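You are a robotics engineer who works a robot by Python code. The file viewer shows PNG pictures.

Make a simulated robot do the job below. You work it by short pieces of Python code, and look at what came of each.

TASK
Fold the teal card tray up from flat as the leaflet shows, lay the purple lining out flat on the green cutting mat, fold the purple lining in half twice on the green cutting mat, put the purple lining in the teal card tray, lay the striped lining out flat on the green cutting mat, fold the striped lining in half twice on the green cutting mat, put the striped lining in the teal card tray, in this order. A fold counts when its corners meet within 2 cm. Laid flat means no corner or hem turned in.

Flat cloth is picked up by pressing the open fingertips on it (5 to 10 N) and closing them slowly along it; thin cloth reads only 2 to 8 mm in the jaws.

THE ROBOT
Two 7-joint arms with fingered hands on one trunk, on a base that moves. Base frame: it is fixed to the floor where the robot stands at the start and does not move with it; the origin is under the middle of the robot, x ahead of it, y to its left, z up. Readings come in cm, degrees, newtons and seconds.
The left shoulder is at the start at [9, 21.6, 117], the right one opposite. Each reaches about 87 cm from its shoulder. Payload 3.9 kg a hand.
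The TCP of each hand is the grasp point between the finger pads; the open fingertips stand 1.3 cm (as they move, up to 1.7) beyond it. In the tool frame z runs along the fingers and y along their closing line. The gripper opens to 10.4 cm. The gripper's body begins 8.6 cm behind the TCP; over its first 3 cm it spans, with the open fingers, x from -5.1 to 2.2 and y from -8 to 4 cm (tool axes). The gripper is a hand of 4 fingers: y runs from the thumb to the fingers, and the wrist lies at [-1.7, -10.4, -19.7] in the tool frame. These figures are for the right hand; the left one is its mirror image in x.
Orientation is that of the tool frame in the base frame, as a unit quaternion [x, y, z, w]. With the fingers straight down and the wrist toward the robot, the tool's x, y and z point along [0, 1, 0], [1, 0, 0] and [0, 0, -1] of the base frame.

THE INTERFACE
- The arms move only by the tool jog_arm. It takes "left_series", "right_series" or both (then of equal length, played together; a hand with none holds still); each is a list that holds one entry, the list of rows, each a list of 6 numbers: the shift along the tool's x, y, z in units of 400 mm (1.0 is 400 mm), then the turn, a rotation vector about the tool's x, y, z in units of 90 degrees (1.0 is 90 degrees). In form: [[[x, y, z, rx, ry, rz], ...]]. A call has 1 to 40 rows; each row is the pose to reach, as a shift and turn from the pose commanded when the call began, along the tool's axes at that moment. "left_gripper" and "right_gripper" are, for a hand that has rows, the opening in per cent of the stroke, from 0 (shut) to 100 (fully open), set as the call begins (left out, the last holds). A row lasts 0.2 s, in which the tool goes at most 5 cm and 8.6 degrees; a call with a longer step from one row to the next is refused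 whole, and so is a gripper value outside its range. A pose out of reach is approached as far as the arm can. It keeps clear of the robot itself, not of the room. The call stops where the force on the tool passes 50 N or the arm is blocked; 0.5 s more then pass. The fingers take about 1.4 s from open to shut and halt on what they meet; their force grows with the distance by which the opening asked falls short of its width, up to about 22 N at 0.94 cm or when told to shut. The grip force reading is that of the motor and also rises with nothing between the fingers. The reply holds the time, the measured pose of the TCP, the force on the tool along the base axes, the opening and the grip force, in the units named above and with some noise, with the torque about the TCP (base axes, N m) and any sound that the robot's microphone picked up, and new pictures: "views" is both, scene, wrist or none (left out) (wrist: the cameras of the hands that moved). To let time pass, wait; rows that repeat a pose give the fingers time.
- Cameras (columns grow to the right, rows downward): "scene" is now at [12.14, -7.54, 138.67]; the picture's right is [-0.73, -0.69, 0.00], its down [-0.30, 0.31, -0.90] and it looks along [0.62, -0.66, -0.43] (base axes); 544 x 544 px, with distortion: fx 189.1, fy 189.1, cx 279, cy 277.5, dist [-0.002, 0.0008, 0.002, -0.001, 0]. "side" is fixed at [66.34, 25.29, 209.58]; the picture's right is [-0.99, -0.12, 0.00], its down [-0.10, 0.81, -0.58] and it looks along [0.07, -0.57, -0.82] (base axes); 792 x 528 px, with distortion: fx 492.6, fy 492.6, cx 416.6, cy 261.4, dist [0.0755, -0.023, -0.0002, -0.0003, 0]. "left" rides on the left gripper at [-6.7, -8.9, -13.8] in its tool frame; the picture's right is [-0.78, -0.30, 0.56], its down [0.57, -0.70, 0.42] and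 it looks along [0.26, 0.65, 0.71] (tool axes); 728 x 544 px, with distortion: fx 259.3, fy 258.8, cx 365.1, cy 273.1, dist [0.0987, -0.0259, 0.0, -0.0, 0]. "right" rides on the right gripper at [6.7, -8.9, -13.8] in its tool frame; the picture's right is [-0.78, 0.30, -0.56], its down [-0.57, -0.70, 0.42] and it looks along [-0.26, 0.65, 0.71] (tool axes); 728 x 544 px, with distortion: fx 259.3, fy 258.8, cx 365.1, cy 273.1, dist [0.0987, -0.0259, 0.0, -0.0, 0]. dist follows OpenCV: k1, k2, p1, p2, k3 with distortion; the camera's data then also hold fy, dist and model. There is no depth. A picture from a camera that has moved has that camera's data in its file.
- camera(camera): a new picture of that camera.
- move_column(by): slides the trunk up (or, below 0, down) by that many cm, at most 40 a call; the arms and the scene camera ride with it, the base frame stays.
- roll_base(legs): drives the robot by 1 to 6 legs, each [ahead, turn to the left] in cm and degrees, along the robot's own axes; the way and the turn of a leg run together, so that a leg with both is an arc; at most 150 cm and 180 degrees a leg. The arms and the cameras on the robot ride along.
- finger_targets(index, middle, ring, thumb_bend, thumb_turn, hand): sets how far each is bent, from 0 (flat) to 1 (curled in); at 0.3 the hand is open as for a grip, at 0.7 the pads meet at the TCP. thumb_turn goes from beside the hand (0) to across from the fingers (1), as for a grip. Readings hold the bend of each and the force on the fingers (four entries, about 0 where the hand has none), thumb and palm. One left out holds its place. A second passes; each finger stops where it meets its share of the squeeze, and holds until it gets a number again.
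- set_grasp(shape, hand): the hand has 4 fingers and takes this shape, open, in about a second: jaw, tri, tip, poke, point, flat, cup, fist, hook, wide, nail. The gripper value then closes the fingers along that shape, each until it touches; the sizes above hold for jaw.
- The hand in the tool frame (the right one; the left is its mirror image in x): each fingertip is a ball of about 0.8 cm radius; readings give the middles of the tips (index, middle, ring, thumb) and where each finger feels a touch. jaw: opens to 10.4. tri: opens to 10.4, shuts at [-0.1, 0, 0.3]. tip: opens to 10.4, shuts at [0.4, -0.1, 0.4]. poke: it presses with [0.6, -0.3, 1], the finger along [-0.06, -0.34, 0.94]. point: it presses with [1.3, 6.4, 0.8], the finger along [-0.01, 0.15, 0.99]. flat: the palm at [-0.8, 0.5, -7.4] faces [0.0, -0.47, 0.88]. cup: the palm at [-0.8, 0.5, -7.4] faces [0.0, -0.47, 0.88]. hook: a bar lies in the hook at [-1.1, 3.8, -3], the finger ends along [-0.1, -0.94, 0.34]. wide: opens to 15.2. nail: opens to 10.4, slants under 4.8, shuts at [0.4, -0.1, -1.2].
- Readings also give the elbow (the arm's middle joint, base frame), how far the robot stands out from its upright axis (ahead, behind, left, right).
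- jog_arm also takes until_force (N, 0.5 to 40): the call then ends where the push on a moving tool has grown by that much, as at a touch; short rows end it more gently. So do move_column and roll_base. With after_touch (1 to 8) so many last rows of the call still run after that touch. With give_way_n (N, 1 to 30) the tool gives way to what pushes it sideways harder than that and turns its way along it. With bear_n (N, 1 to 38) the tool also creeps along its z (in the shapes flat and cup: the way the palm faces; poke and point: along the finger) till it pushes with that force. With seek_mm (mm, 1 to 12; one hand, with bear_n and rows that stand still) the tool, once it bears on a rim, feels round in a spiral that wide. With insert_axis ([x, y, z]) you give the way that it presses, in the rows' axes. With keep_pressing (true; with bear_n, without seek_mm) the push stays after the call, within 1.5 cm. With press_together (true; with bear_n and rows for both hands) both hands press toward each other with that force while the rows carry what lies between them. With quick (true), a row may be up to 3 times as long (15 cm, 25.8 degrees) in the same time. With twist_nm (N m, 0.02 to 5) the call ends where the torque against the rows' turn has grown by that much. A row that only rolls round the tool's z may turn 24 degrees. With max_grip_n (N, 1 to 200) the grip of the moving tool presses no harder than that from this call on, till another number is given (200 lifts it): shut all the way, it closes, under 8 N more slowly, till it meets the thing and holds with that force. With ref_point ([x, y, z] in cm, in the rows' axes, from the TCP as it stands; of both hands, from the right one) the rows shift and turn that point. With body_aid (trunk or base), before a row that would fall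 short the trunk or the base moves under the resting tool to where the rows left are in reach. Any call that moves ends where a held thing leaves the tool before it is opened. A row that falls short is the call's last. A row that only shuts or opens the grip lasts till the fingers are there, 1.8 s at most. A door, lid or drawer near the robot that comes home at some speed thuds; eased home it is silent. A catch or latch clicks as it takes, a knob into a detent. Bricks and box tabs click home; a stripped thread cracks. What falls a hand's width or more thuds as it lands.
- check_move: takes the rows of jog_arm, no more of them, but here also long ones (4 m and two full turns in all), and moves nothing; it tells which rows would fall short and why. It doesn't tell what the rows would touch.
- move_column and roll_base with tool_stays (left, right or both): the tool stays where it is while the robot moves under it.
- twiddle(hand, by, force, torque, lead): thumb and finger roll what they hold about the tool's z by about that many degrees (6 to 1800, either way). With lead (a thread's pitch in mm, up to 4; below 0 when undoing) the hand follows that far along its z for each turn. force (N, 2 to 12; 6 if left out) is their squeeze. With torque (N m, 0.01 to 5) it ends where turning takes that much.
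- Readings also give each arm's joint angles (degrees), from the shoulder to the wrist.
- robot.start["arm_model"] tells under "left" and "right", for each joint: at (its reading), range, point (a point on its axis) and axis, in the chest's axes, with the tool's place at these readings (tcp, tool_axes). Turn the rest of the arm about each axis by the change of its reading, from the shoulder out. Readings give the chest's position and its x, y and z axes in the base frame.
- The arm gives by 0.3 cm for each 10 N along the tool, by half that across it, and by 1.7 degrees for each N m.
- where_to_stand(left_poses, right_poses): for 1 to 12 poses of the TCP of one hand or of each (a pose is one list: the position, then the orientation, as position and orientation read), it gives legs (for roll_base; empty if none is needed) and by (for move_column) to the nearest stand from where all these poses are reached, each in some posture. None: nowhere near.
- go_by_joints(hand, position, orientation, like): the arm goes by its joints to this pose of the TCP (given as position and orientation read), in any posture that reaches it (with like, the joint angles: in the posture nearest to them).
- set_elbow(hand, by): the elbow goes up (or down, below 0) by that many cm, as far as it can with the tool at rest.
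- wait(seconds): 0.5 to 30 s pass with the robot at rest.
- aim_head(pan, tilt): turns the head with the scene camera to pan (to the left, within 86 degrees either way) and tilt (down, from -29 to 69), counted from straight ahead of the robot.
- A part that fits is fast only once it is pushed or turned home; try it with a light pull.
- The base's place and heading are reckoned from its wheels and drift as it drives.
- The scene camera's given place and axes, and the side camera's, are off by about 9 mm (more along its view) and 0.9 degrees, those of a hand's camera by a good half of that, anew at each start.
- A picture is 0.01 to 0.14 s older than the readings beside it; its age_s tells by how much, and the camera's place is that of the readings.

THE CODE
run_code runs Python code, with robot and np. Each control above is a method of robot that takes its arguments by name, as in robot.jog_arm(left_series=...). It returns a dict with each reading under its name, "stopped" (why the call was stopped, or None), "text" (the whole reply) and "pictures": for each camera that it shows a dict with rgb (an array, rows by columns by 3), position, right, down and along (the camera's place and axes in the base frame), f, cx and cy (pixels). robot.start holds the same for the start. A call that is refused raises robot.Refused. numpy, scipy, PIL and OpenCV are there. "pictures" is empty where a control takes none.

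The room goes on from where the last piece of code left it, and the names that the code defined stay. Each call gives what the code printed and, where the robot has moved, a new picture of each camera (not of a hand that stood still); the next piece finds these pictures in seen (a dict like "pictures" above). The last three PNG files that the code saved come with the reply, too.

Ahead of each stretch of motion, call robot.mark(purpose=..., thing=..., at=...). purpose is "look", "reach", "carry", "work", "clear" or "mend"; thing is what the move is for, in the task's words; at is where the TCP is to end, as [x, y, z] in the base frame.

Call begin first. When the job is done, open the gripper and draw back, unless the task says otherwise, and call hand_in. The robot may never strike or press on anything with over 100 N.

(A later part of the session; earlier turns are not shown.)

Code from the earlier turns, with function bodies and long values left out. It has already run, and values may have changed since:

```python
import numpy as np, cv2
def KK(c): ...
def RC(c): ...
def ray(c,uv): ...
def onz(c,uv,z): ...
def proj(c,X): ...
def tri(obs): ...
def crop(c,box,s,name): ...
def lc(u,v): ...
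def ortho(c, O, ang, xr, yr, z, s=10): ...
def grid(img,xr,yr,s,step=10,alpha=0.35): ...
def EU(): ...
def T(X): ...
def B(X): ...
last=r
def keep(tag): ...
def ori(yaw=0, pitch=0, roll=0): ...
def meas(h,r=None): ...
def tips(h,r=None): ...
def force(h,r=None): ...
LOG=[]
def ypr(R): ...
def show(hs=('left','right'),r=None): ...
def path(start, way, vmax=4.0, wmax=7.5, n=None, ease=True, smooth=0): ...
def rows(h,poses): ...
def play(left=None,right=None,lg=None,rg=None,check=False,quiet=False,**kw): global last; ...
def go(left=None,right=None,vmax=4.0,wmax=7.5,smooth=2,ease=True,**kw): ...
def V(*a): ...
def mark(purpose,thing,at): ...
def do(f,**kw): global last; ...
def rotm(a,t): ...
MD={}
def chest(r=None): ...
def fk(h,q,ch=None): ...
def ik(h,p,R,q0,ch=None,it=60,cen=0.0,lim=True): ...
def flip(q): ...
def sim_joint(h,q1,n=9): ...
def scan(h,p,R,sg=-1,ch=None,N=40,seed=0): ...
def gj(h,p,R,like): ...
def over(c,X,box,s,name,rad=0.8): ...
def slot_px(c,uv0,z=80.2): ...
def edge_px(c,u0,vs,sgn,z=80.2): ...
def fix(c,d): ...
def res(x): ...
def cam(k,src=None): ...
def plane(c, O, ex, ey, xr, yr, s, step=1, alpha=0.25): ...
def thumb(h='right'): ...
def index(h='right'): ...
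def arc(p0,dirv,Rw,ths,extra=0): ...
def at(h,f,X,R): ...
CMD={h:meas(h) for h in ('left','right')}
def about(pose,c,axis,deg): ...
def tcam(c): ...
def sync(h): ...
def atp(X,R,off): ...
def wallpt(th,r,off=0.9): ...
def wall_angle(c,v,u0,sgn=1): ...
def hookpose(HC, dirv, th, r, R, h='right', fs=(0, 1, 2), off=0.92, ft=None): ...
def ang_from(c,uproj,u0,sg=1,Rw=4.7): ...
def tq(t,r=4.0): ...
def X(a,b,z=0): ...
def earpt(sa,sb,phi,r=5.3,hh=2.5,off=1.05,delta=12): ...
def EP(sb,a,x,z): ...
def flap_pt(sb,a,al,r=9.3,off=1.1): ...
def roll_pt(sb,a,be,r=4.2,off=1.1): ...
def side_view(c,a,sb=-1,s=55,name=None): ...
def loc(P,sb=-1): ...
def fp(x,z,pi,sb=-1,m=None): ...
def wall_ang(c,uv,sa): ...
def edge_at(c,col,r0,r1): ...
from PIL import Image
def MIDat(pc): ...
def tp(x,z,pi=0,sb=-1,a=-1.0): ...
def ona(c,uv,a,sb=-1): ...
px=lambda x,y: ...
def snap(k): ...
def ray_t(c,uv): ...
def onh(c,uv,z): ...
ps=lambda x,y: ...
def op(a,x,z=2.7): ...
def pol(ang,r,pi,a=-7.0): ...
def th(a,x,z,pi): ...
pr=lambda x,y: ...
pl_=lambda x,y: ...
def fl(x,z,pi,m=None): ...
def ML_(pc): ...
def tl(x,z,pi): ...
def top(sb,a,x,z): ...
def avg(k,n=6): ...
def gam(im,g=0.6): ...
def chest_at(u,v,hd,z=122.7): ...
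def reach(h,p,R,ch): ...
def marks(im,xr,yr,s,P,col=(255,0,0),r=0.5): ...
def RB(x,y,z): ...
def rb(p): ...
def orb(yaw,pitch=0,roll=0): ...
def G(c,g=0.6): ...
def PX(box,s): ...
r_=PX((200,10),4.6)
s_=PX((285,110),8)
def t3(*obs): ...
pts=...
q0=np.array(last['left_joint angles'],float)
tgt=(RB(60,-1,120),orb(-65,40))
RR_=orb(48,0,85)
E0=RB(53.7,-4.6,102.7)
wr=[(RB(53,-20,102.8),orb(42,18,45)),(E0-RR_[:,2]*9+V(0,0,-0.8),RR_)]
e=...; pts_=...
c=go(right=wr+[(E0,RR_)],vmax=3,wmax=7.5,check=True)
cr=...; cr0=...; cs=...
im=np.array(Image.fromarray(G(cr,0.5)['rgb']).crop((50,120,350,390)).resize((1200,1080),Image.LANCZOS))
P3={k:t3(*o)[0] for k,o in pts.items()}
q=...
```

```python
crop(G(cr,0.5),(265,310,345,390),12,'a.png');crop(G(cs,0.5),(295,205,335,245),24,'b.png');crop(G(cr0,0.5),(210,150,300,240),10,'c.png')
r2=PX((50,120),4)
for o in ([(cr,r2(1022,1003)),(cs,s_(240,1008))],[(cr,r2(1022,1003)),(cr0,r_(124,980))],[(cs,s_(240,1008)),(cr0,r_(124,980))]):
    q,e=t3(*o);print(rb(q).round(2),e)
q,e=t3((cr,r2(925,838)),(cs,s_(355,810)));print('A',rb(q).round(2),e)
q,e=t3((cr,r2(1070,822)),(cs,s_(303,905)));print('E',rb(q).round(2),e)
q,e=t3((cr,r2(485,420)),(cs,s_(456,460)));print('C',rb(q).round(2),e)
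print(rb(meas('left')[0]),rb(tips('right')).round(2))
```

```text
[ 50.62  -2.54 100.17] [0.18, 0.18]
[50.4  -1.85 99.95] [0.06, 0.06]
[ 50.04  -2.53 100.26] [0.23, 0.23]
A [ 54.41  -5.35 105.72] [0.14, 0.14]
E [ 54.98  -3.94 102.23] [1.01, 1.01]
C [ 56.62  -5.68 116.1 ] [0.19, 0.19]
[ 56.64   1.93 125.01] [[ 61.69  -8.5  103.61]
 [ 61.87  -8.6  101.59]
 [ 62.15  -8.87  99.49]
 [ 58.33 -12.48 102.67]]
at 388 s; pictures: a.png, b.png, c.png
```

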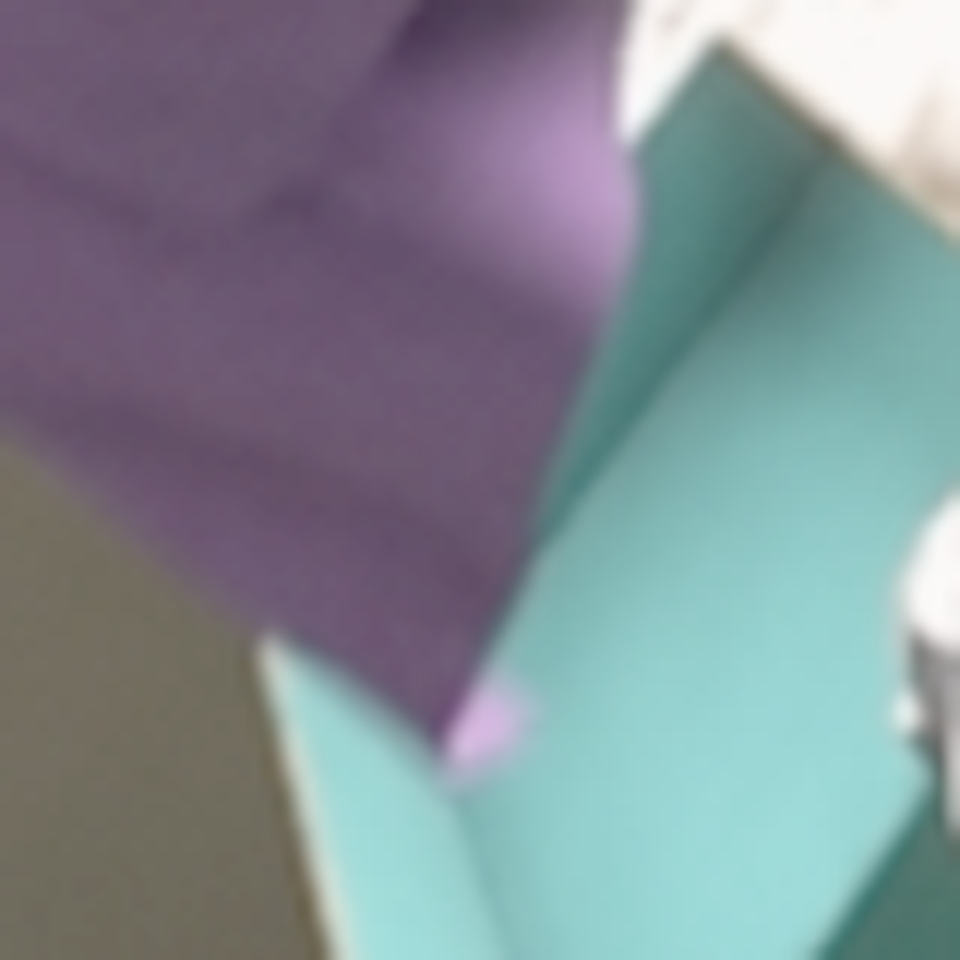

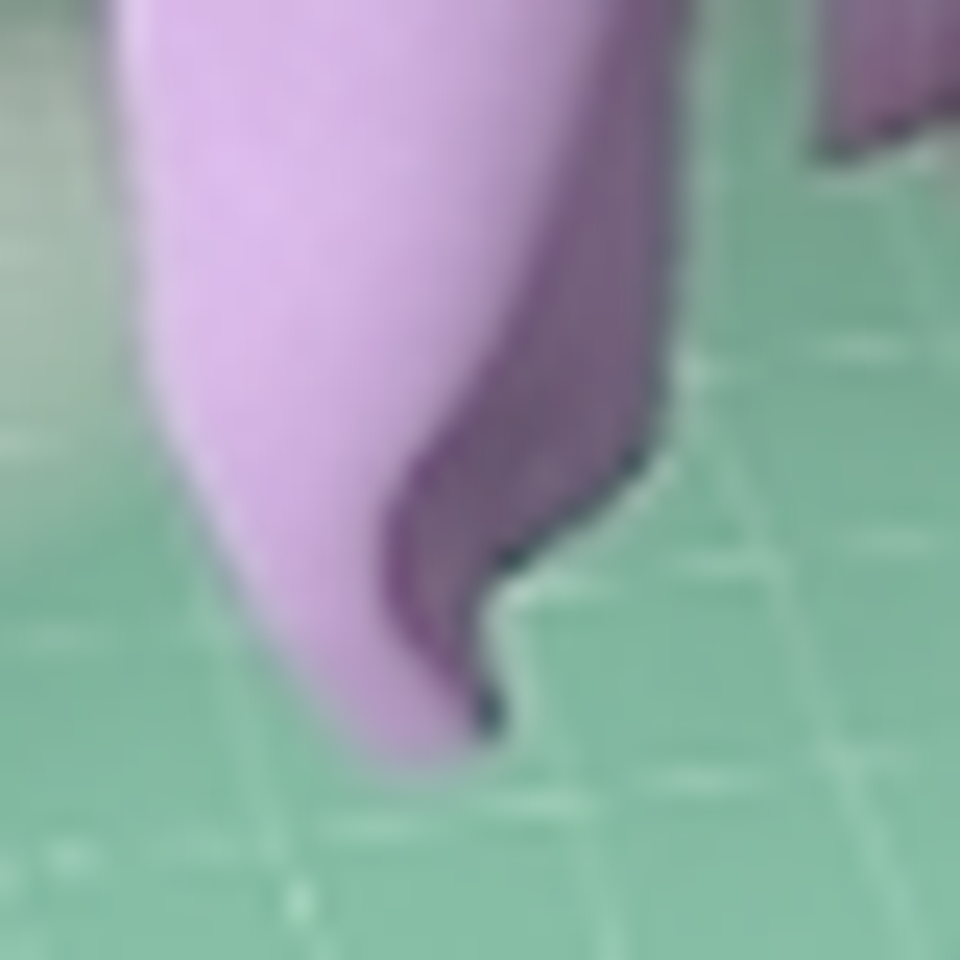

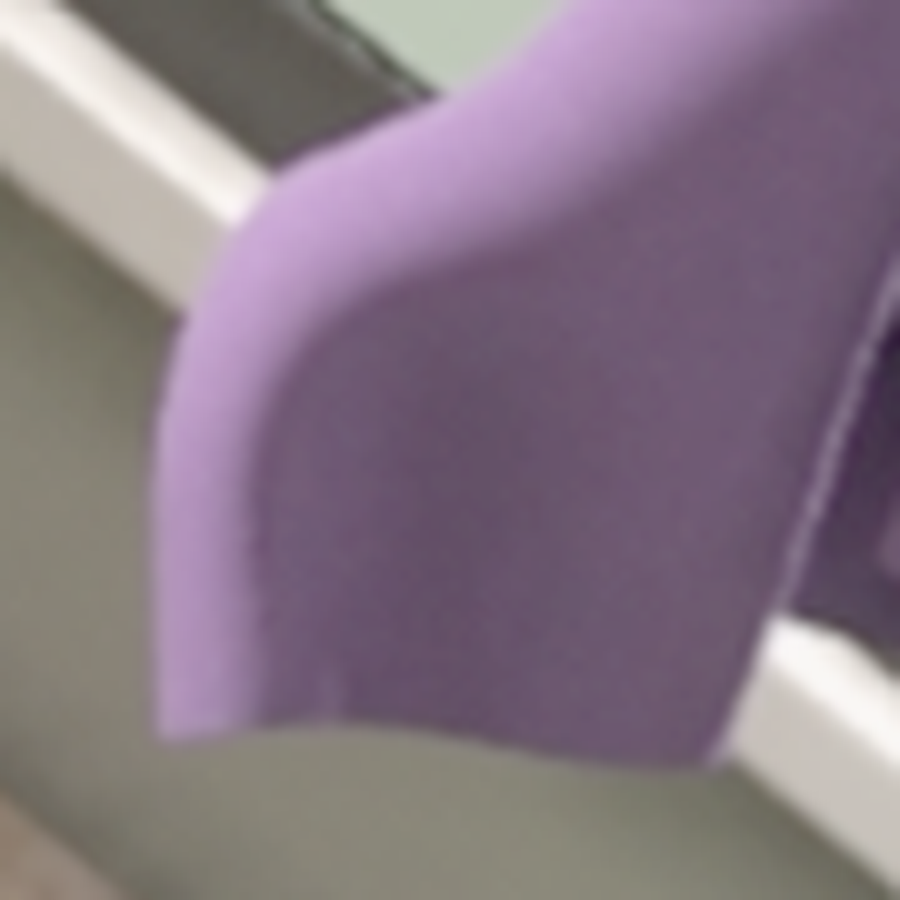

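```python
sync('right')
RR_=orb(30,0,100);D0=RB(50.6,-2.2,101.3)-RR_[:,2]*0.3
wr=[(RB(56,-8,98),orb(38,0,93)),(D0+V(0,0,-4.2)-RR_[:,2]*1.0,RR_),(D0,RR_)]
c=go(right=wr,vmax=2,wmax=6,check=True)
if 'every row' in c['text']:
    mark("reach","purple lining",D0)
    go(right=wr,vmax=2,wmax=6,smooth=1)
    cr=snap('right');cs=snap('scene')
    crop(G(cr,0.5),(250,220,450,420),5,'a.png');crop(G(cs,0.5),(290,195,350,255),16,'b.png')
    print(rb(tips('right')).round(2))
```

```text
every row is in reach
right fingertips at the last pose, as now bent (base frame): [[50.3, -80.8, 102.1], [50.5, -80.5, 100.2], [50.5, -80.5, 98.0], [45.7, -78.3, 101.2]]
t 390.8 stopped None ["right joints allow a turn about the tool's z of: [30.0, -80.0]"]
  right p [ 88.06 -30.24 101.17] ypr [ 11.8   0.2 100. ] F [ 0.3 -0.3  0.2] open 3.77 grip 0.0 ff [0.1, 0.0, 0.1, 0.0, 0.0, 0.0] elb [ 49. -57. 104.] q [ 27  45 -53  83 -11  53 154]
[[ 52.94  -0.79 102.19]
 [ 52.83  -0.48 100.18]
 [ 52.74  -0.35  98.06]
 [ 48.41  -3.33 101.22]]
at 391 s; pictures: scene, right, side, a.png, b.png
```

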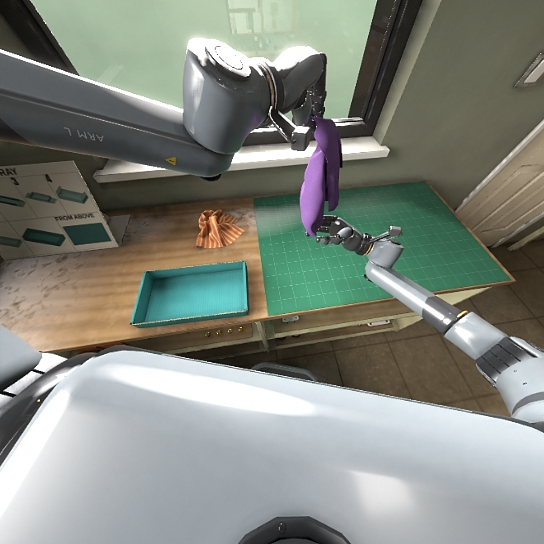

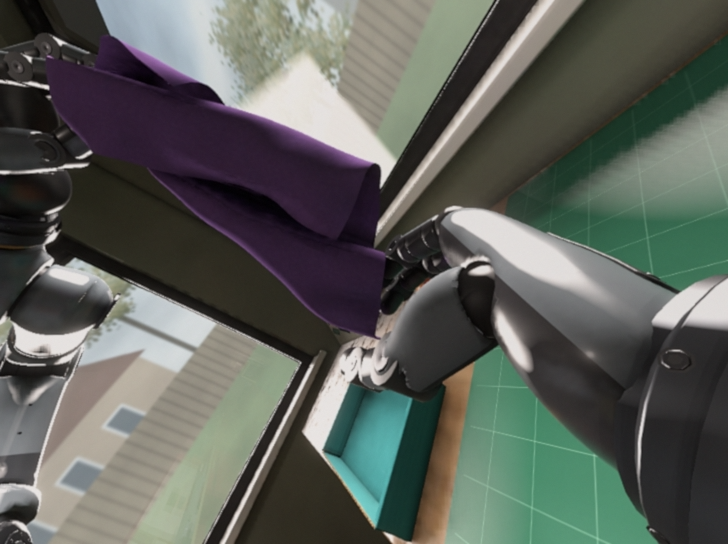

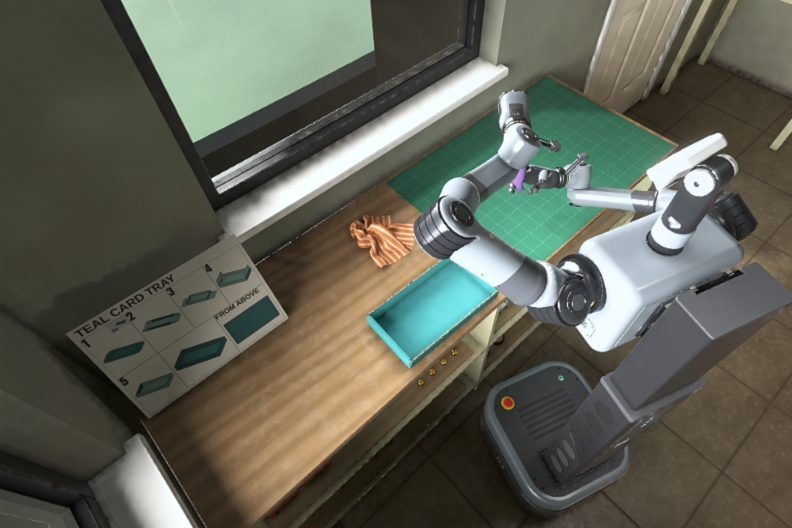

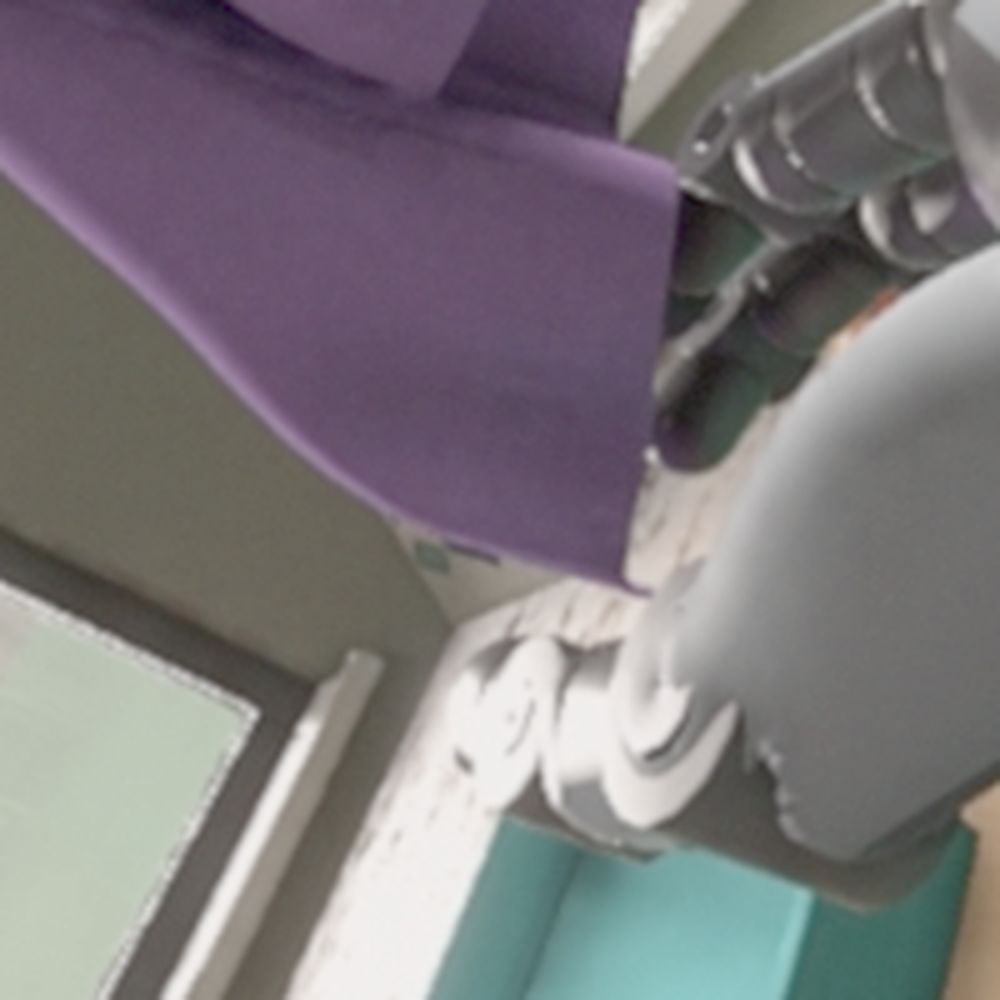

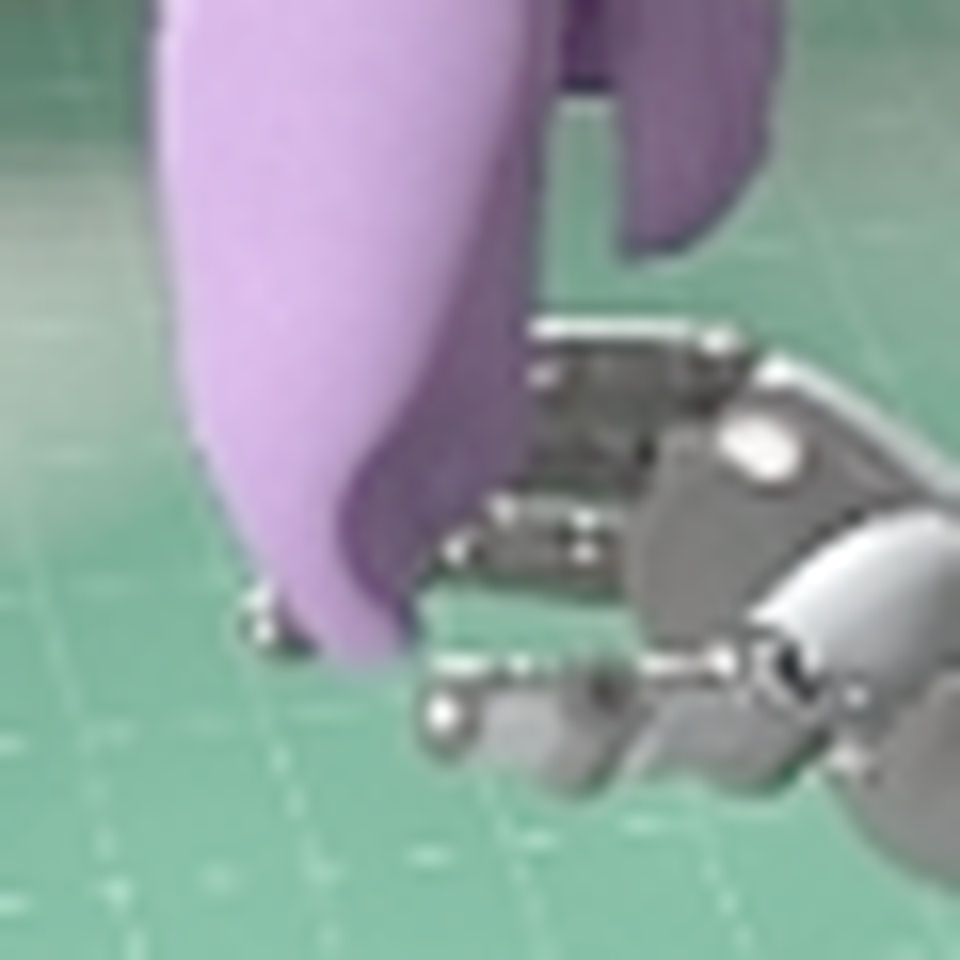

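```python
e=(D0+V(0,0,0.25),RR_)
play(right=[e]*5,rg=0,max_grip_n=200)
print(last['right_fingertips'])
cr=snap('right');cs=snap('scene')
crop(G(cr,0.5),(250,220,450,420),5,'a.png');crop(G(cs,0.5),(290,195,350,255),16,'b.png')
```

```text
t 392.2 stopped None ["right joints allow a turn about the tool's z of: [30.0, -80.0]"]
  right p [ 88.04 -30.4  101.4 ] ypr [ 11.9   0.1 100. ] F [-0.  -0.1 -0.3] open 0.68 grip 0.1 ff [0.0, 0.0, 0.0, 0.0, 0.0, 0.0] elb [ 49. -57. 104.] q [ 27  45 -52  83 -11  53 154]
[[0.83, 1.1, 0.35], [-1.11, 0.67, 0.48], [-3.02, 0.42, -0.01], [0.01, -1.43, 0.31]]
at 393 s; pictures: scene, right, side, a.png, b.png
```

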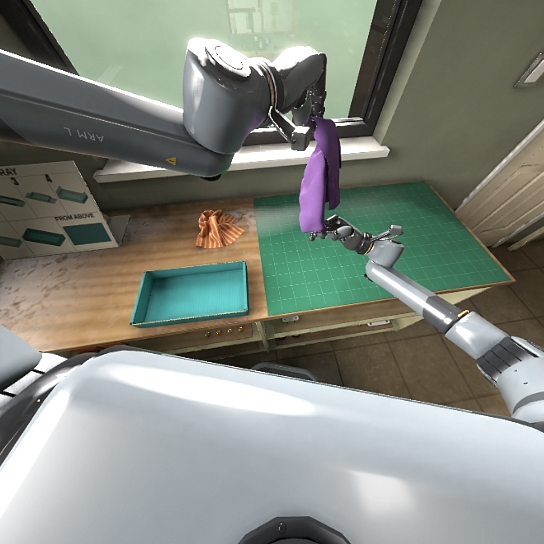

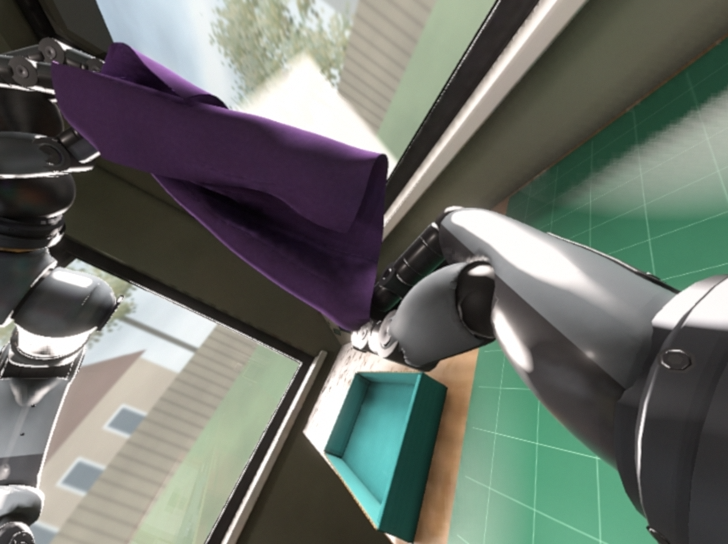

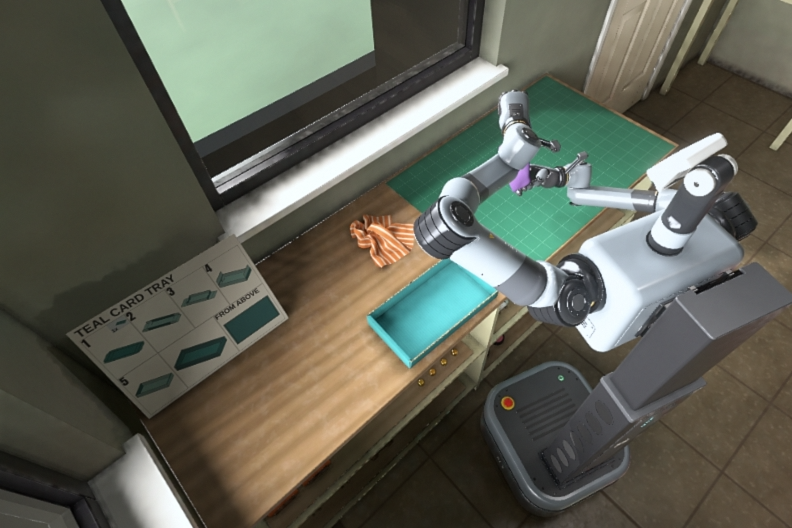

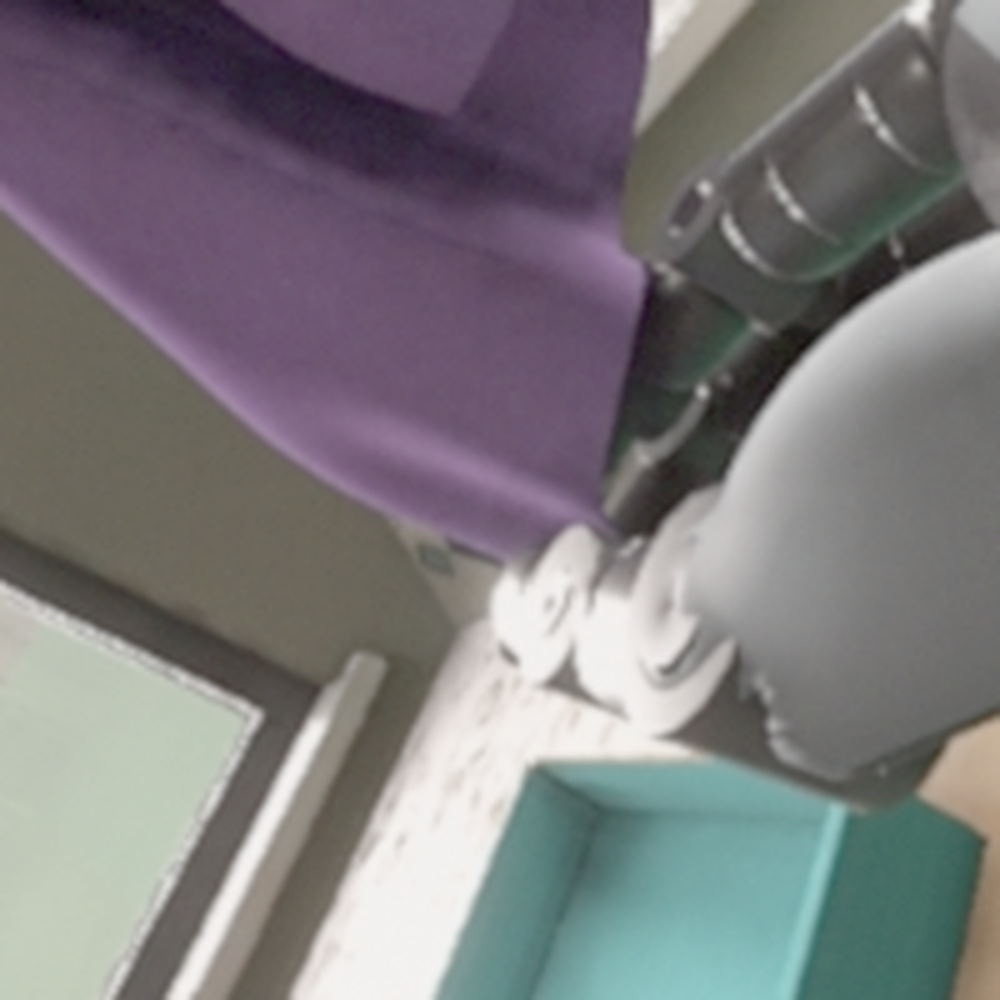

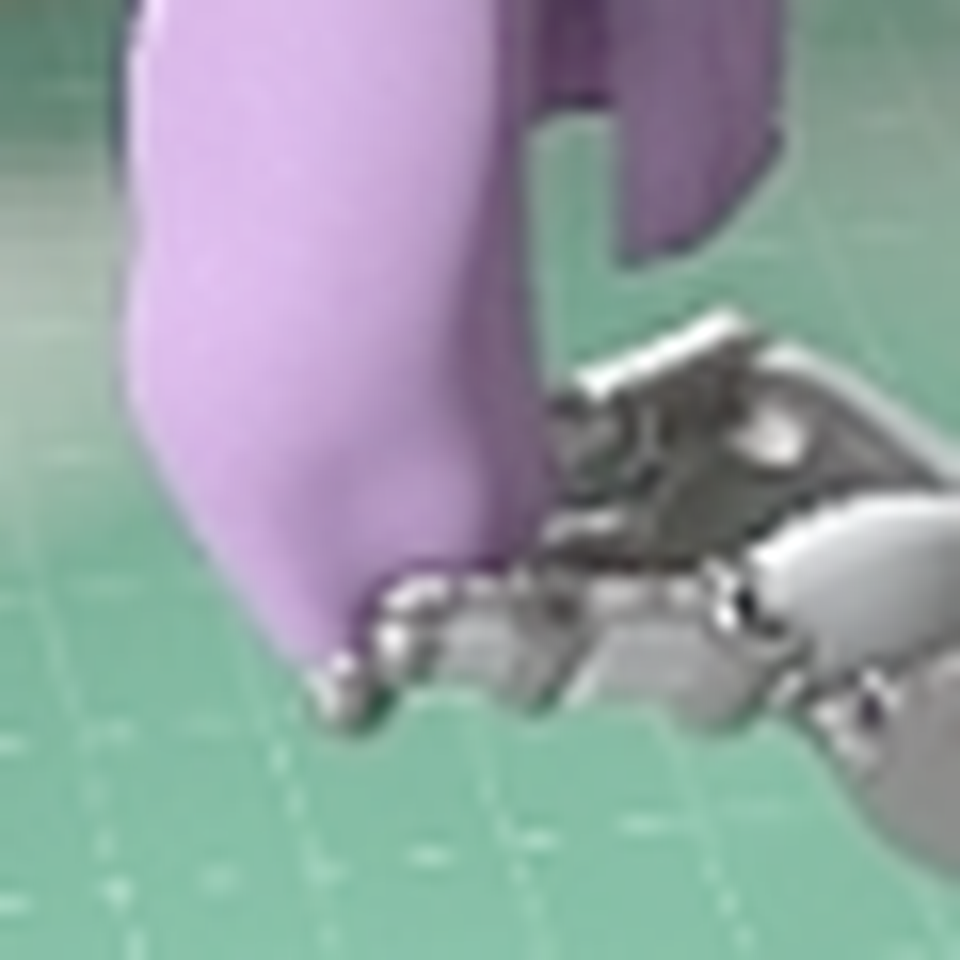

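```python
wr=[(RB(51,-4,103),orb(28,2,92)),(RB(52.5,-11,108),orb(18,10,55)),(RB(55,-16.5,114.5),orb(8,18,20)),(RB(57,-17,120),orb(5,22,0))]
q=np.array(last['right_joint angles'],float)
for p,R in path(CMD['right'],wr,3,7): q,e,pts_=ik('right',p,R,q,cen=0.03)
print(q.round(),e,pts_[3].round())
c=go(right=wr,vmax=2.5,wmax=7.5,check=True)
if 'every row' in c['text']:
    mark("carry","purple lining",wr[-1][0])
    go(right=wr,vmax=2.5,wmax=7.5,smooth=1,rg=0)
    print(last['right_fingertips'])
    cr=snap('right');cs=snap('scene')
    crop(G(cr,0.5),(150,150,500,500),3,'a.png');crop(G(cs,0.5),(280,90,420,230),7,'b.png')
```

```text
[  39.    8.   16.  126. -163.  105.  171.] 3.685596294059974 [ 60. -45. 102.]
every row is in reach
right fingertips at the last pose, as now bent (base frame): [[39.5, -92.5, 119.6], [37.9, -93.3, 119.6], [36.5, -94.6, 119.9], [38.3, -92.6, 119.4]]
t 397.3 stopped stopped in row 7 (right hand): the force on the tool passed its limit at 68 N (the readings are from after the stop); the commanded pose is now the measured one ["right joints allow a turn about the tool's z of: [40.0, -120.0]", 'stops so far: 1, the hardest at 68 N', 'stopped in row 7 (right hand): the force on the tool passed its limit at 68 N (the readings are from after the stop); the commanded pose is now the measured one']
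  right p [ 87.39 -35.9  105.76] ypr [ 3.5  6.1 71.1] F [-0.  -0.4 -0.3] open 0.0 grip 22.1 ff [0.1, 0.0, 0.0, 0.0, 0.0, 0.0] elb [ 49. -63. 128.] q [  84   80 -115  114   44   36  105]
[[0.69, 0.08, 0.32], [-1.13, -0.24, 0.26], [-2.95, 0.18, 0.14], [-0.32, -0.52, 0.15]]
at 398 s; hardest force stop 68 N; pictures: scene, right, side, a.png, b.png
```

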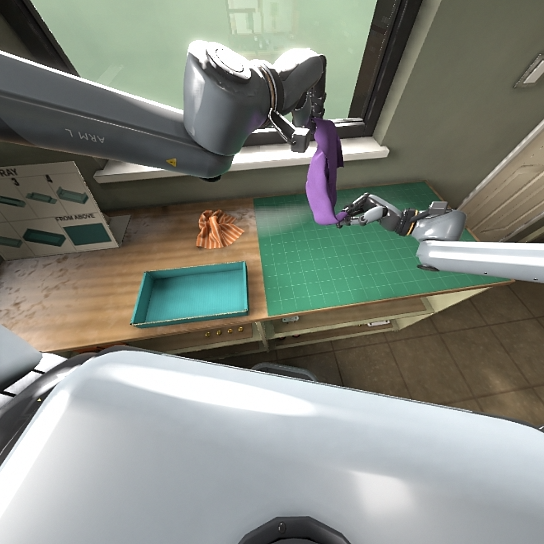

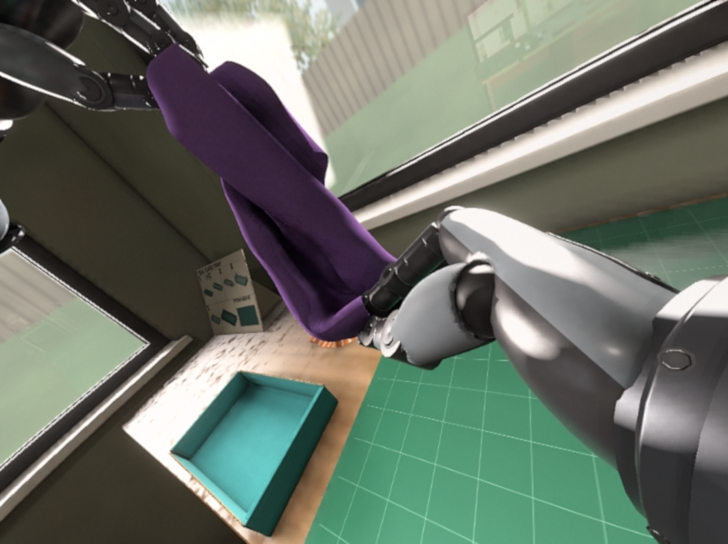

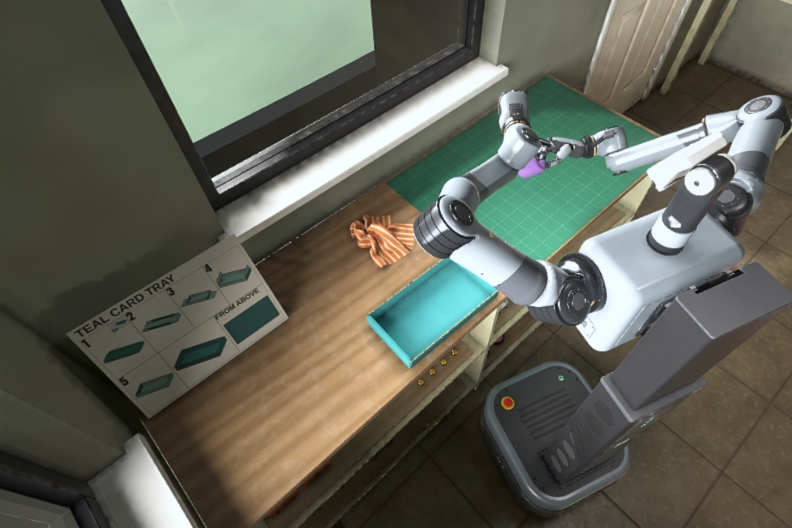

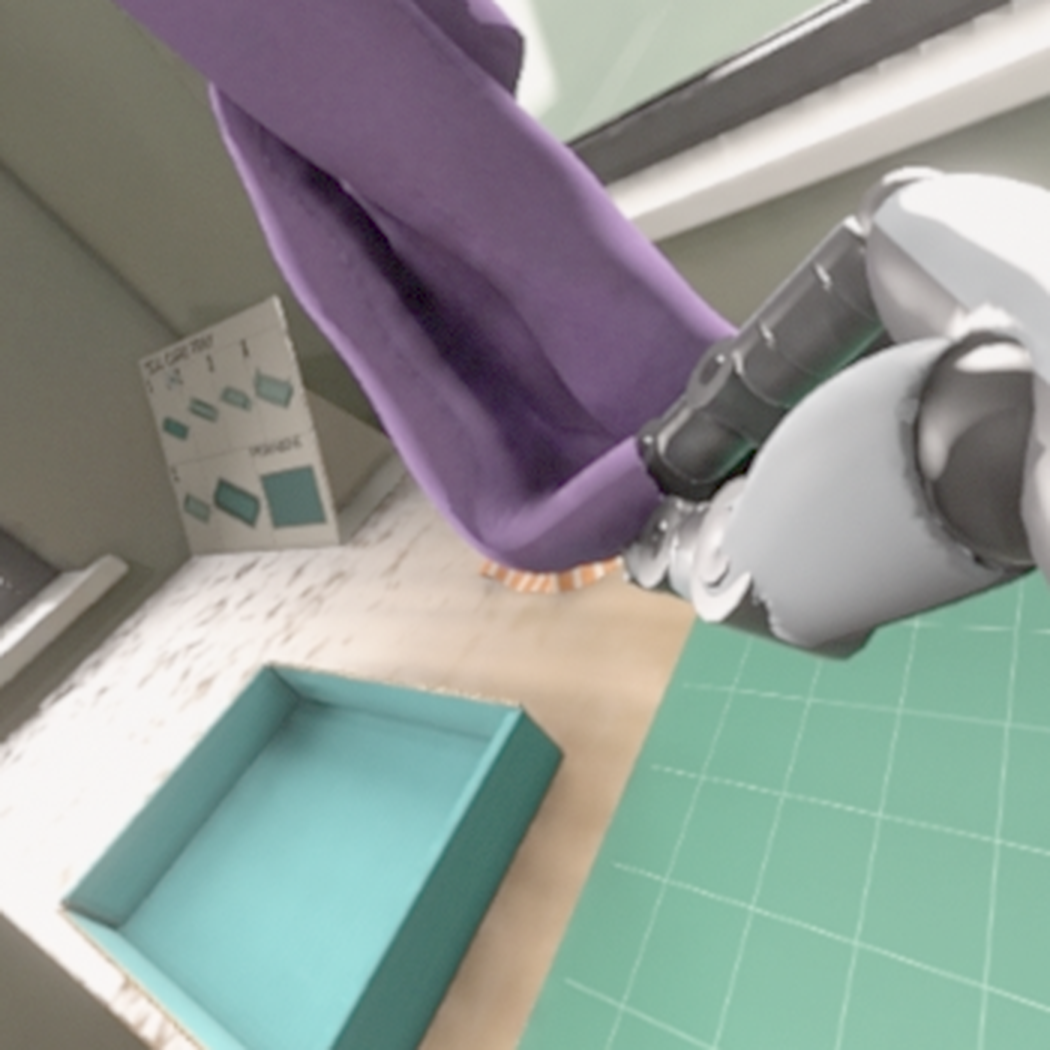

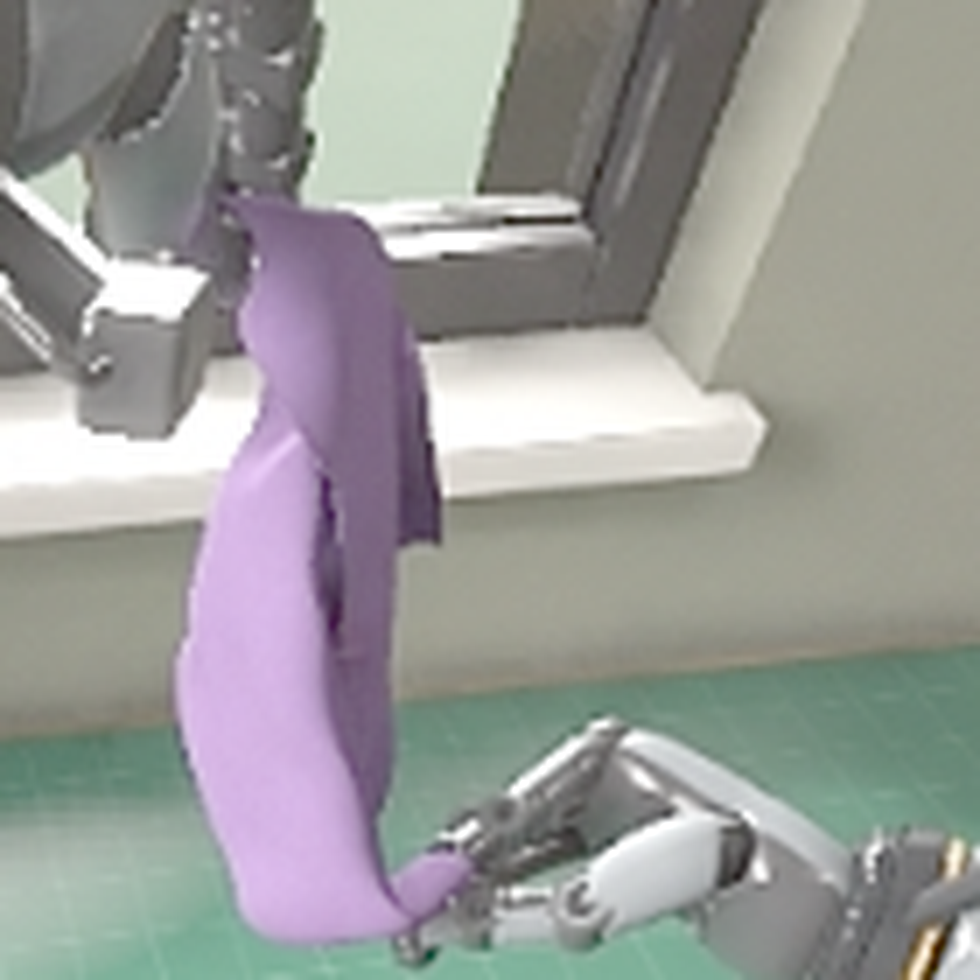

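```python
def nullscan(h,p,R,q0,ch=None,step=3,n=60):
    # follow the self-motion both ways from q0
    m=MD[h];out=[]
    q0,e,pts=ik(h,p,R,q0,ch)
    for sg in (-1,1):
        q=q0.copy();prev=None;L=[]
        for i in range(n):
            P,Rr,pts,axs=fk(h,q,ch);J=np.vstack([np.cross(axs,P-pts).T,20*axs.T]);nv=np.linalg.svd(J)[2][-1]
            if prev is None: nv=nv*sg*np.sign(nv[0])
            elif nv@prev<0: nv=-nv
            prev=nv;q2,e,pts=ik(h,p,R,q+nv*step*2,ch,lim=False,it=10)
            mg=min(np.min(q2-m['rng'][:,0]),np.min(m['rng'][:,1]-q2))
            if mg<0 or e>0.2: break
            q=q2;L.append((q.round().astype(int).tolist(),pts[3].round().astype(int).tolist(),int(mg)))
        out=L[::-1]+[(q0.round().astype(int).tolist(),'now',0)] if sg<0 else out+L
    return out
p,R=meas('right')
for o in nullscan('right',p,R,last['right_joint angles'])[::4]: print(o)
print(LOG[-1])
```

```text
([20, 55, -30, 96, -46, 45, 170], [44, -60, 107], 1)
([25, 63, -41, 99, -31, 39, 161], [44, -62, 111], 11)
([31, 70, -52, 102, -16, 35, 150], [44, -63, 114], 21)
([40, 75, -64, 105, -1, 32, 139], [45, -64, 117], 32)
([50, 78, -76, 108, 12, 31, 129], [46, -64, 121], 35)
([61, 80, -90, 111, 25, 32, 119], [47, -64, 123], 33)
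([74, 80, -104, 112, 36, 34, 110], [48, -64, 126], 31)
([87, 79, -119, 114, 47, 37, 103], [50, -63, 129], 28)
([99, 75, -134, 114, 57, 42, 96], [52, -62, 132], 13)
time_s: 397.3
left_position: [54.77, -82.48, 124.9]
left_orientation: [0.931, 0.054, 0.022, 0.36]
left_contact_force: [0.0, -0.2, -0.1]
left_wrist_torque: [0.0, 0.02, 0.0]
left_opening: 0.0
left_grip_force: 22.0
left_shape: jaw
left_bend: [0.7, 0.71, 0.71, 0.68, 1.0]
left_finger forces: [0.0, 0.1, 0.0, 0.0, 0.1, 0.1]
left_fingertips: [[-0.7, 0.19, 0.34], [1.15, 0.21, 0.57], [2.95, 0.15, 0.19], [0.16, -1.3, 0.35]]
left_joint angles: [-47.8, 139.6, 56.0, 126.5, 10.8, -34.5, 117.8]
left_elbow: [68.27, -30.64, 140.01]
right_position: [43.8, -83.71, 105.76]
right_orientation: [0.712, 0.393, 0.538, -0.222]
right_contact_force: [-0.3, -0.3, -0.3]
right_wrist_torque: [-0.03, -0.02, 0.05]
right_opening: 0.0
right_grip_force: 22.1
right_shape: jaw
right_bend: [0.71, 0.72, 0.72, 0.7, 1.0]
right_finger forces: [0.1, 0.0, 0.0, 0.0, 0.0, 0.0]
right_fingertips: [[0.69, 0.08, 0.32], [-1.13, -0.24, 0.26], [-2.95, 0.18, 0.14], [-0.32, -0.52, 0.15]]
right_joint angles: [83.6, 79.6, -115.2, 113.8, 44.2, 35.5, 104.8]
right_elbow: [-3.04, -79.96, 128.49]
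right joints allow a turn about the tool's z of: [40.0, -120.0]
trunk travel left (down, up): [-67.7, 26.3]
robot x, y, heading: [23.08, -35.33, -58.2]
stands out: [59.5, 23.5, 48.7, 53.9]
chest position: [23.2, -35.39, 122.59]
chest axes: [[0.5211, -0.8535, -0.0004], [0.8535, 0.5211, 0.0], [0.0002, -0.0003, 1.0]]
head pan, tilt: [10.0, 60.0]
stops so far: 1, the hardest at 68 N
stopped in row 7 (right hand): the force on the tool passed its limit at 68 N (the readings are from after the stop); the commanded pose is now the measured one
at 398 s; pictures: none, as the robot has not moved
```

```python
def emu(h,poses,q=None,cen=0.03,pr=True):
    q=np.array(last[h+'_joint angles'] if q is None else q,float);mx=0;bad=0
    for p,R in poses:
        q2,e,pts_=ik(h,p,R,q,it=20,cen=cen);mx=max(mx,np.abs(q2-q).max());bad=max(bad,e);q=q2
    if pr: print(h,'end',q.round(),'maxstep',round(mx),'err',round(bad,2),'elb',pts_[3].round())
    return q
sync('right');print(rb(CMD['right'][0]),ypr(CMD['right'][1]))
wr=[(RB(54,-12,112),orb(18,8,68)),(RB(57,-15,121),orb(15,10,65))]
P=path(CMD['right'],wr,1.5,4,smooth=1);emu('right',P)
c=play(right=P,check=True)
if 'every row' in c['text']:
    mark("carry","purple lining",wr[-1][0])
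    play(right=P)
    print(last['right_fingertips'])
    cr=snap('right');cs=snap('scene')
    crop(G(cr,0.5),(150,150,500,500),3,'a.png');crop(G(cs,0.5),(280,90,420,230),7,'b.png')
```

```text
[ 51.99  -7.85 105.76] [ 3.47  6.13 71.07]
right end [  89.   93. -102.  107.   18.   35.  139.] maxstep 3 err 0.0 elb [ 43. -64. 132.]
every row is in reach
right fingertips at the last pose, as now bent (base frame): [[40.8, -91.2, 121.5], [40.2, -91.8, 119.9], [40.0, -92.9, 118.4], [40.1, -91.3, 120.6]]
t 401.6 stopped None ["right joints allow a turn about the tool's z of: [20.0, -120.0]", 'stops so far: 1, the hardest at 68 N']
  right p [ 89.94 -44.14 121.1 ] ypr [-3.2 10.  65.1] F [0.4 0.6 0.9] open 0.0 grip 22.1 ff [0.0, 0.0, 0.0, 0.1, 0.0, 0.0] elb [ 44. -63. 134.] q [ 106   92 -121  109   27   36  132]
[[0.69, 0.08, 0.32], [-1.13, -0.24, 0.26], [-2.95, 0.18, 0.14], [-0.32, -0.52, 0.15]]
at 402 s; pictures: scene, right, side, a.png, b.png
```

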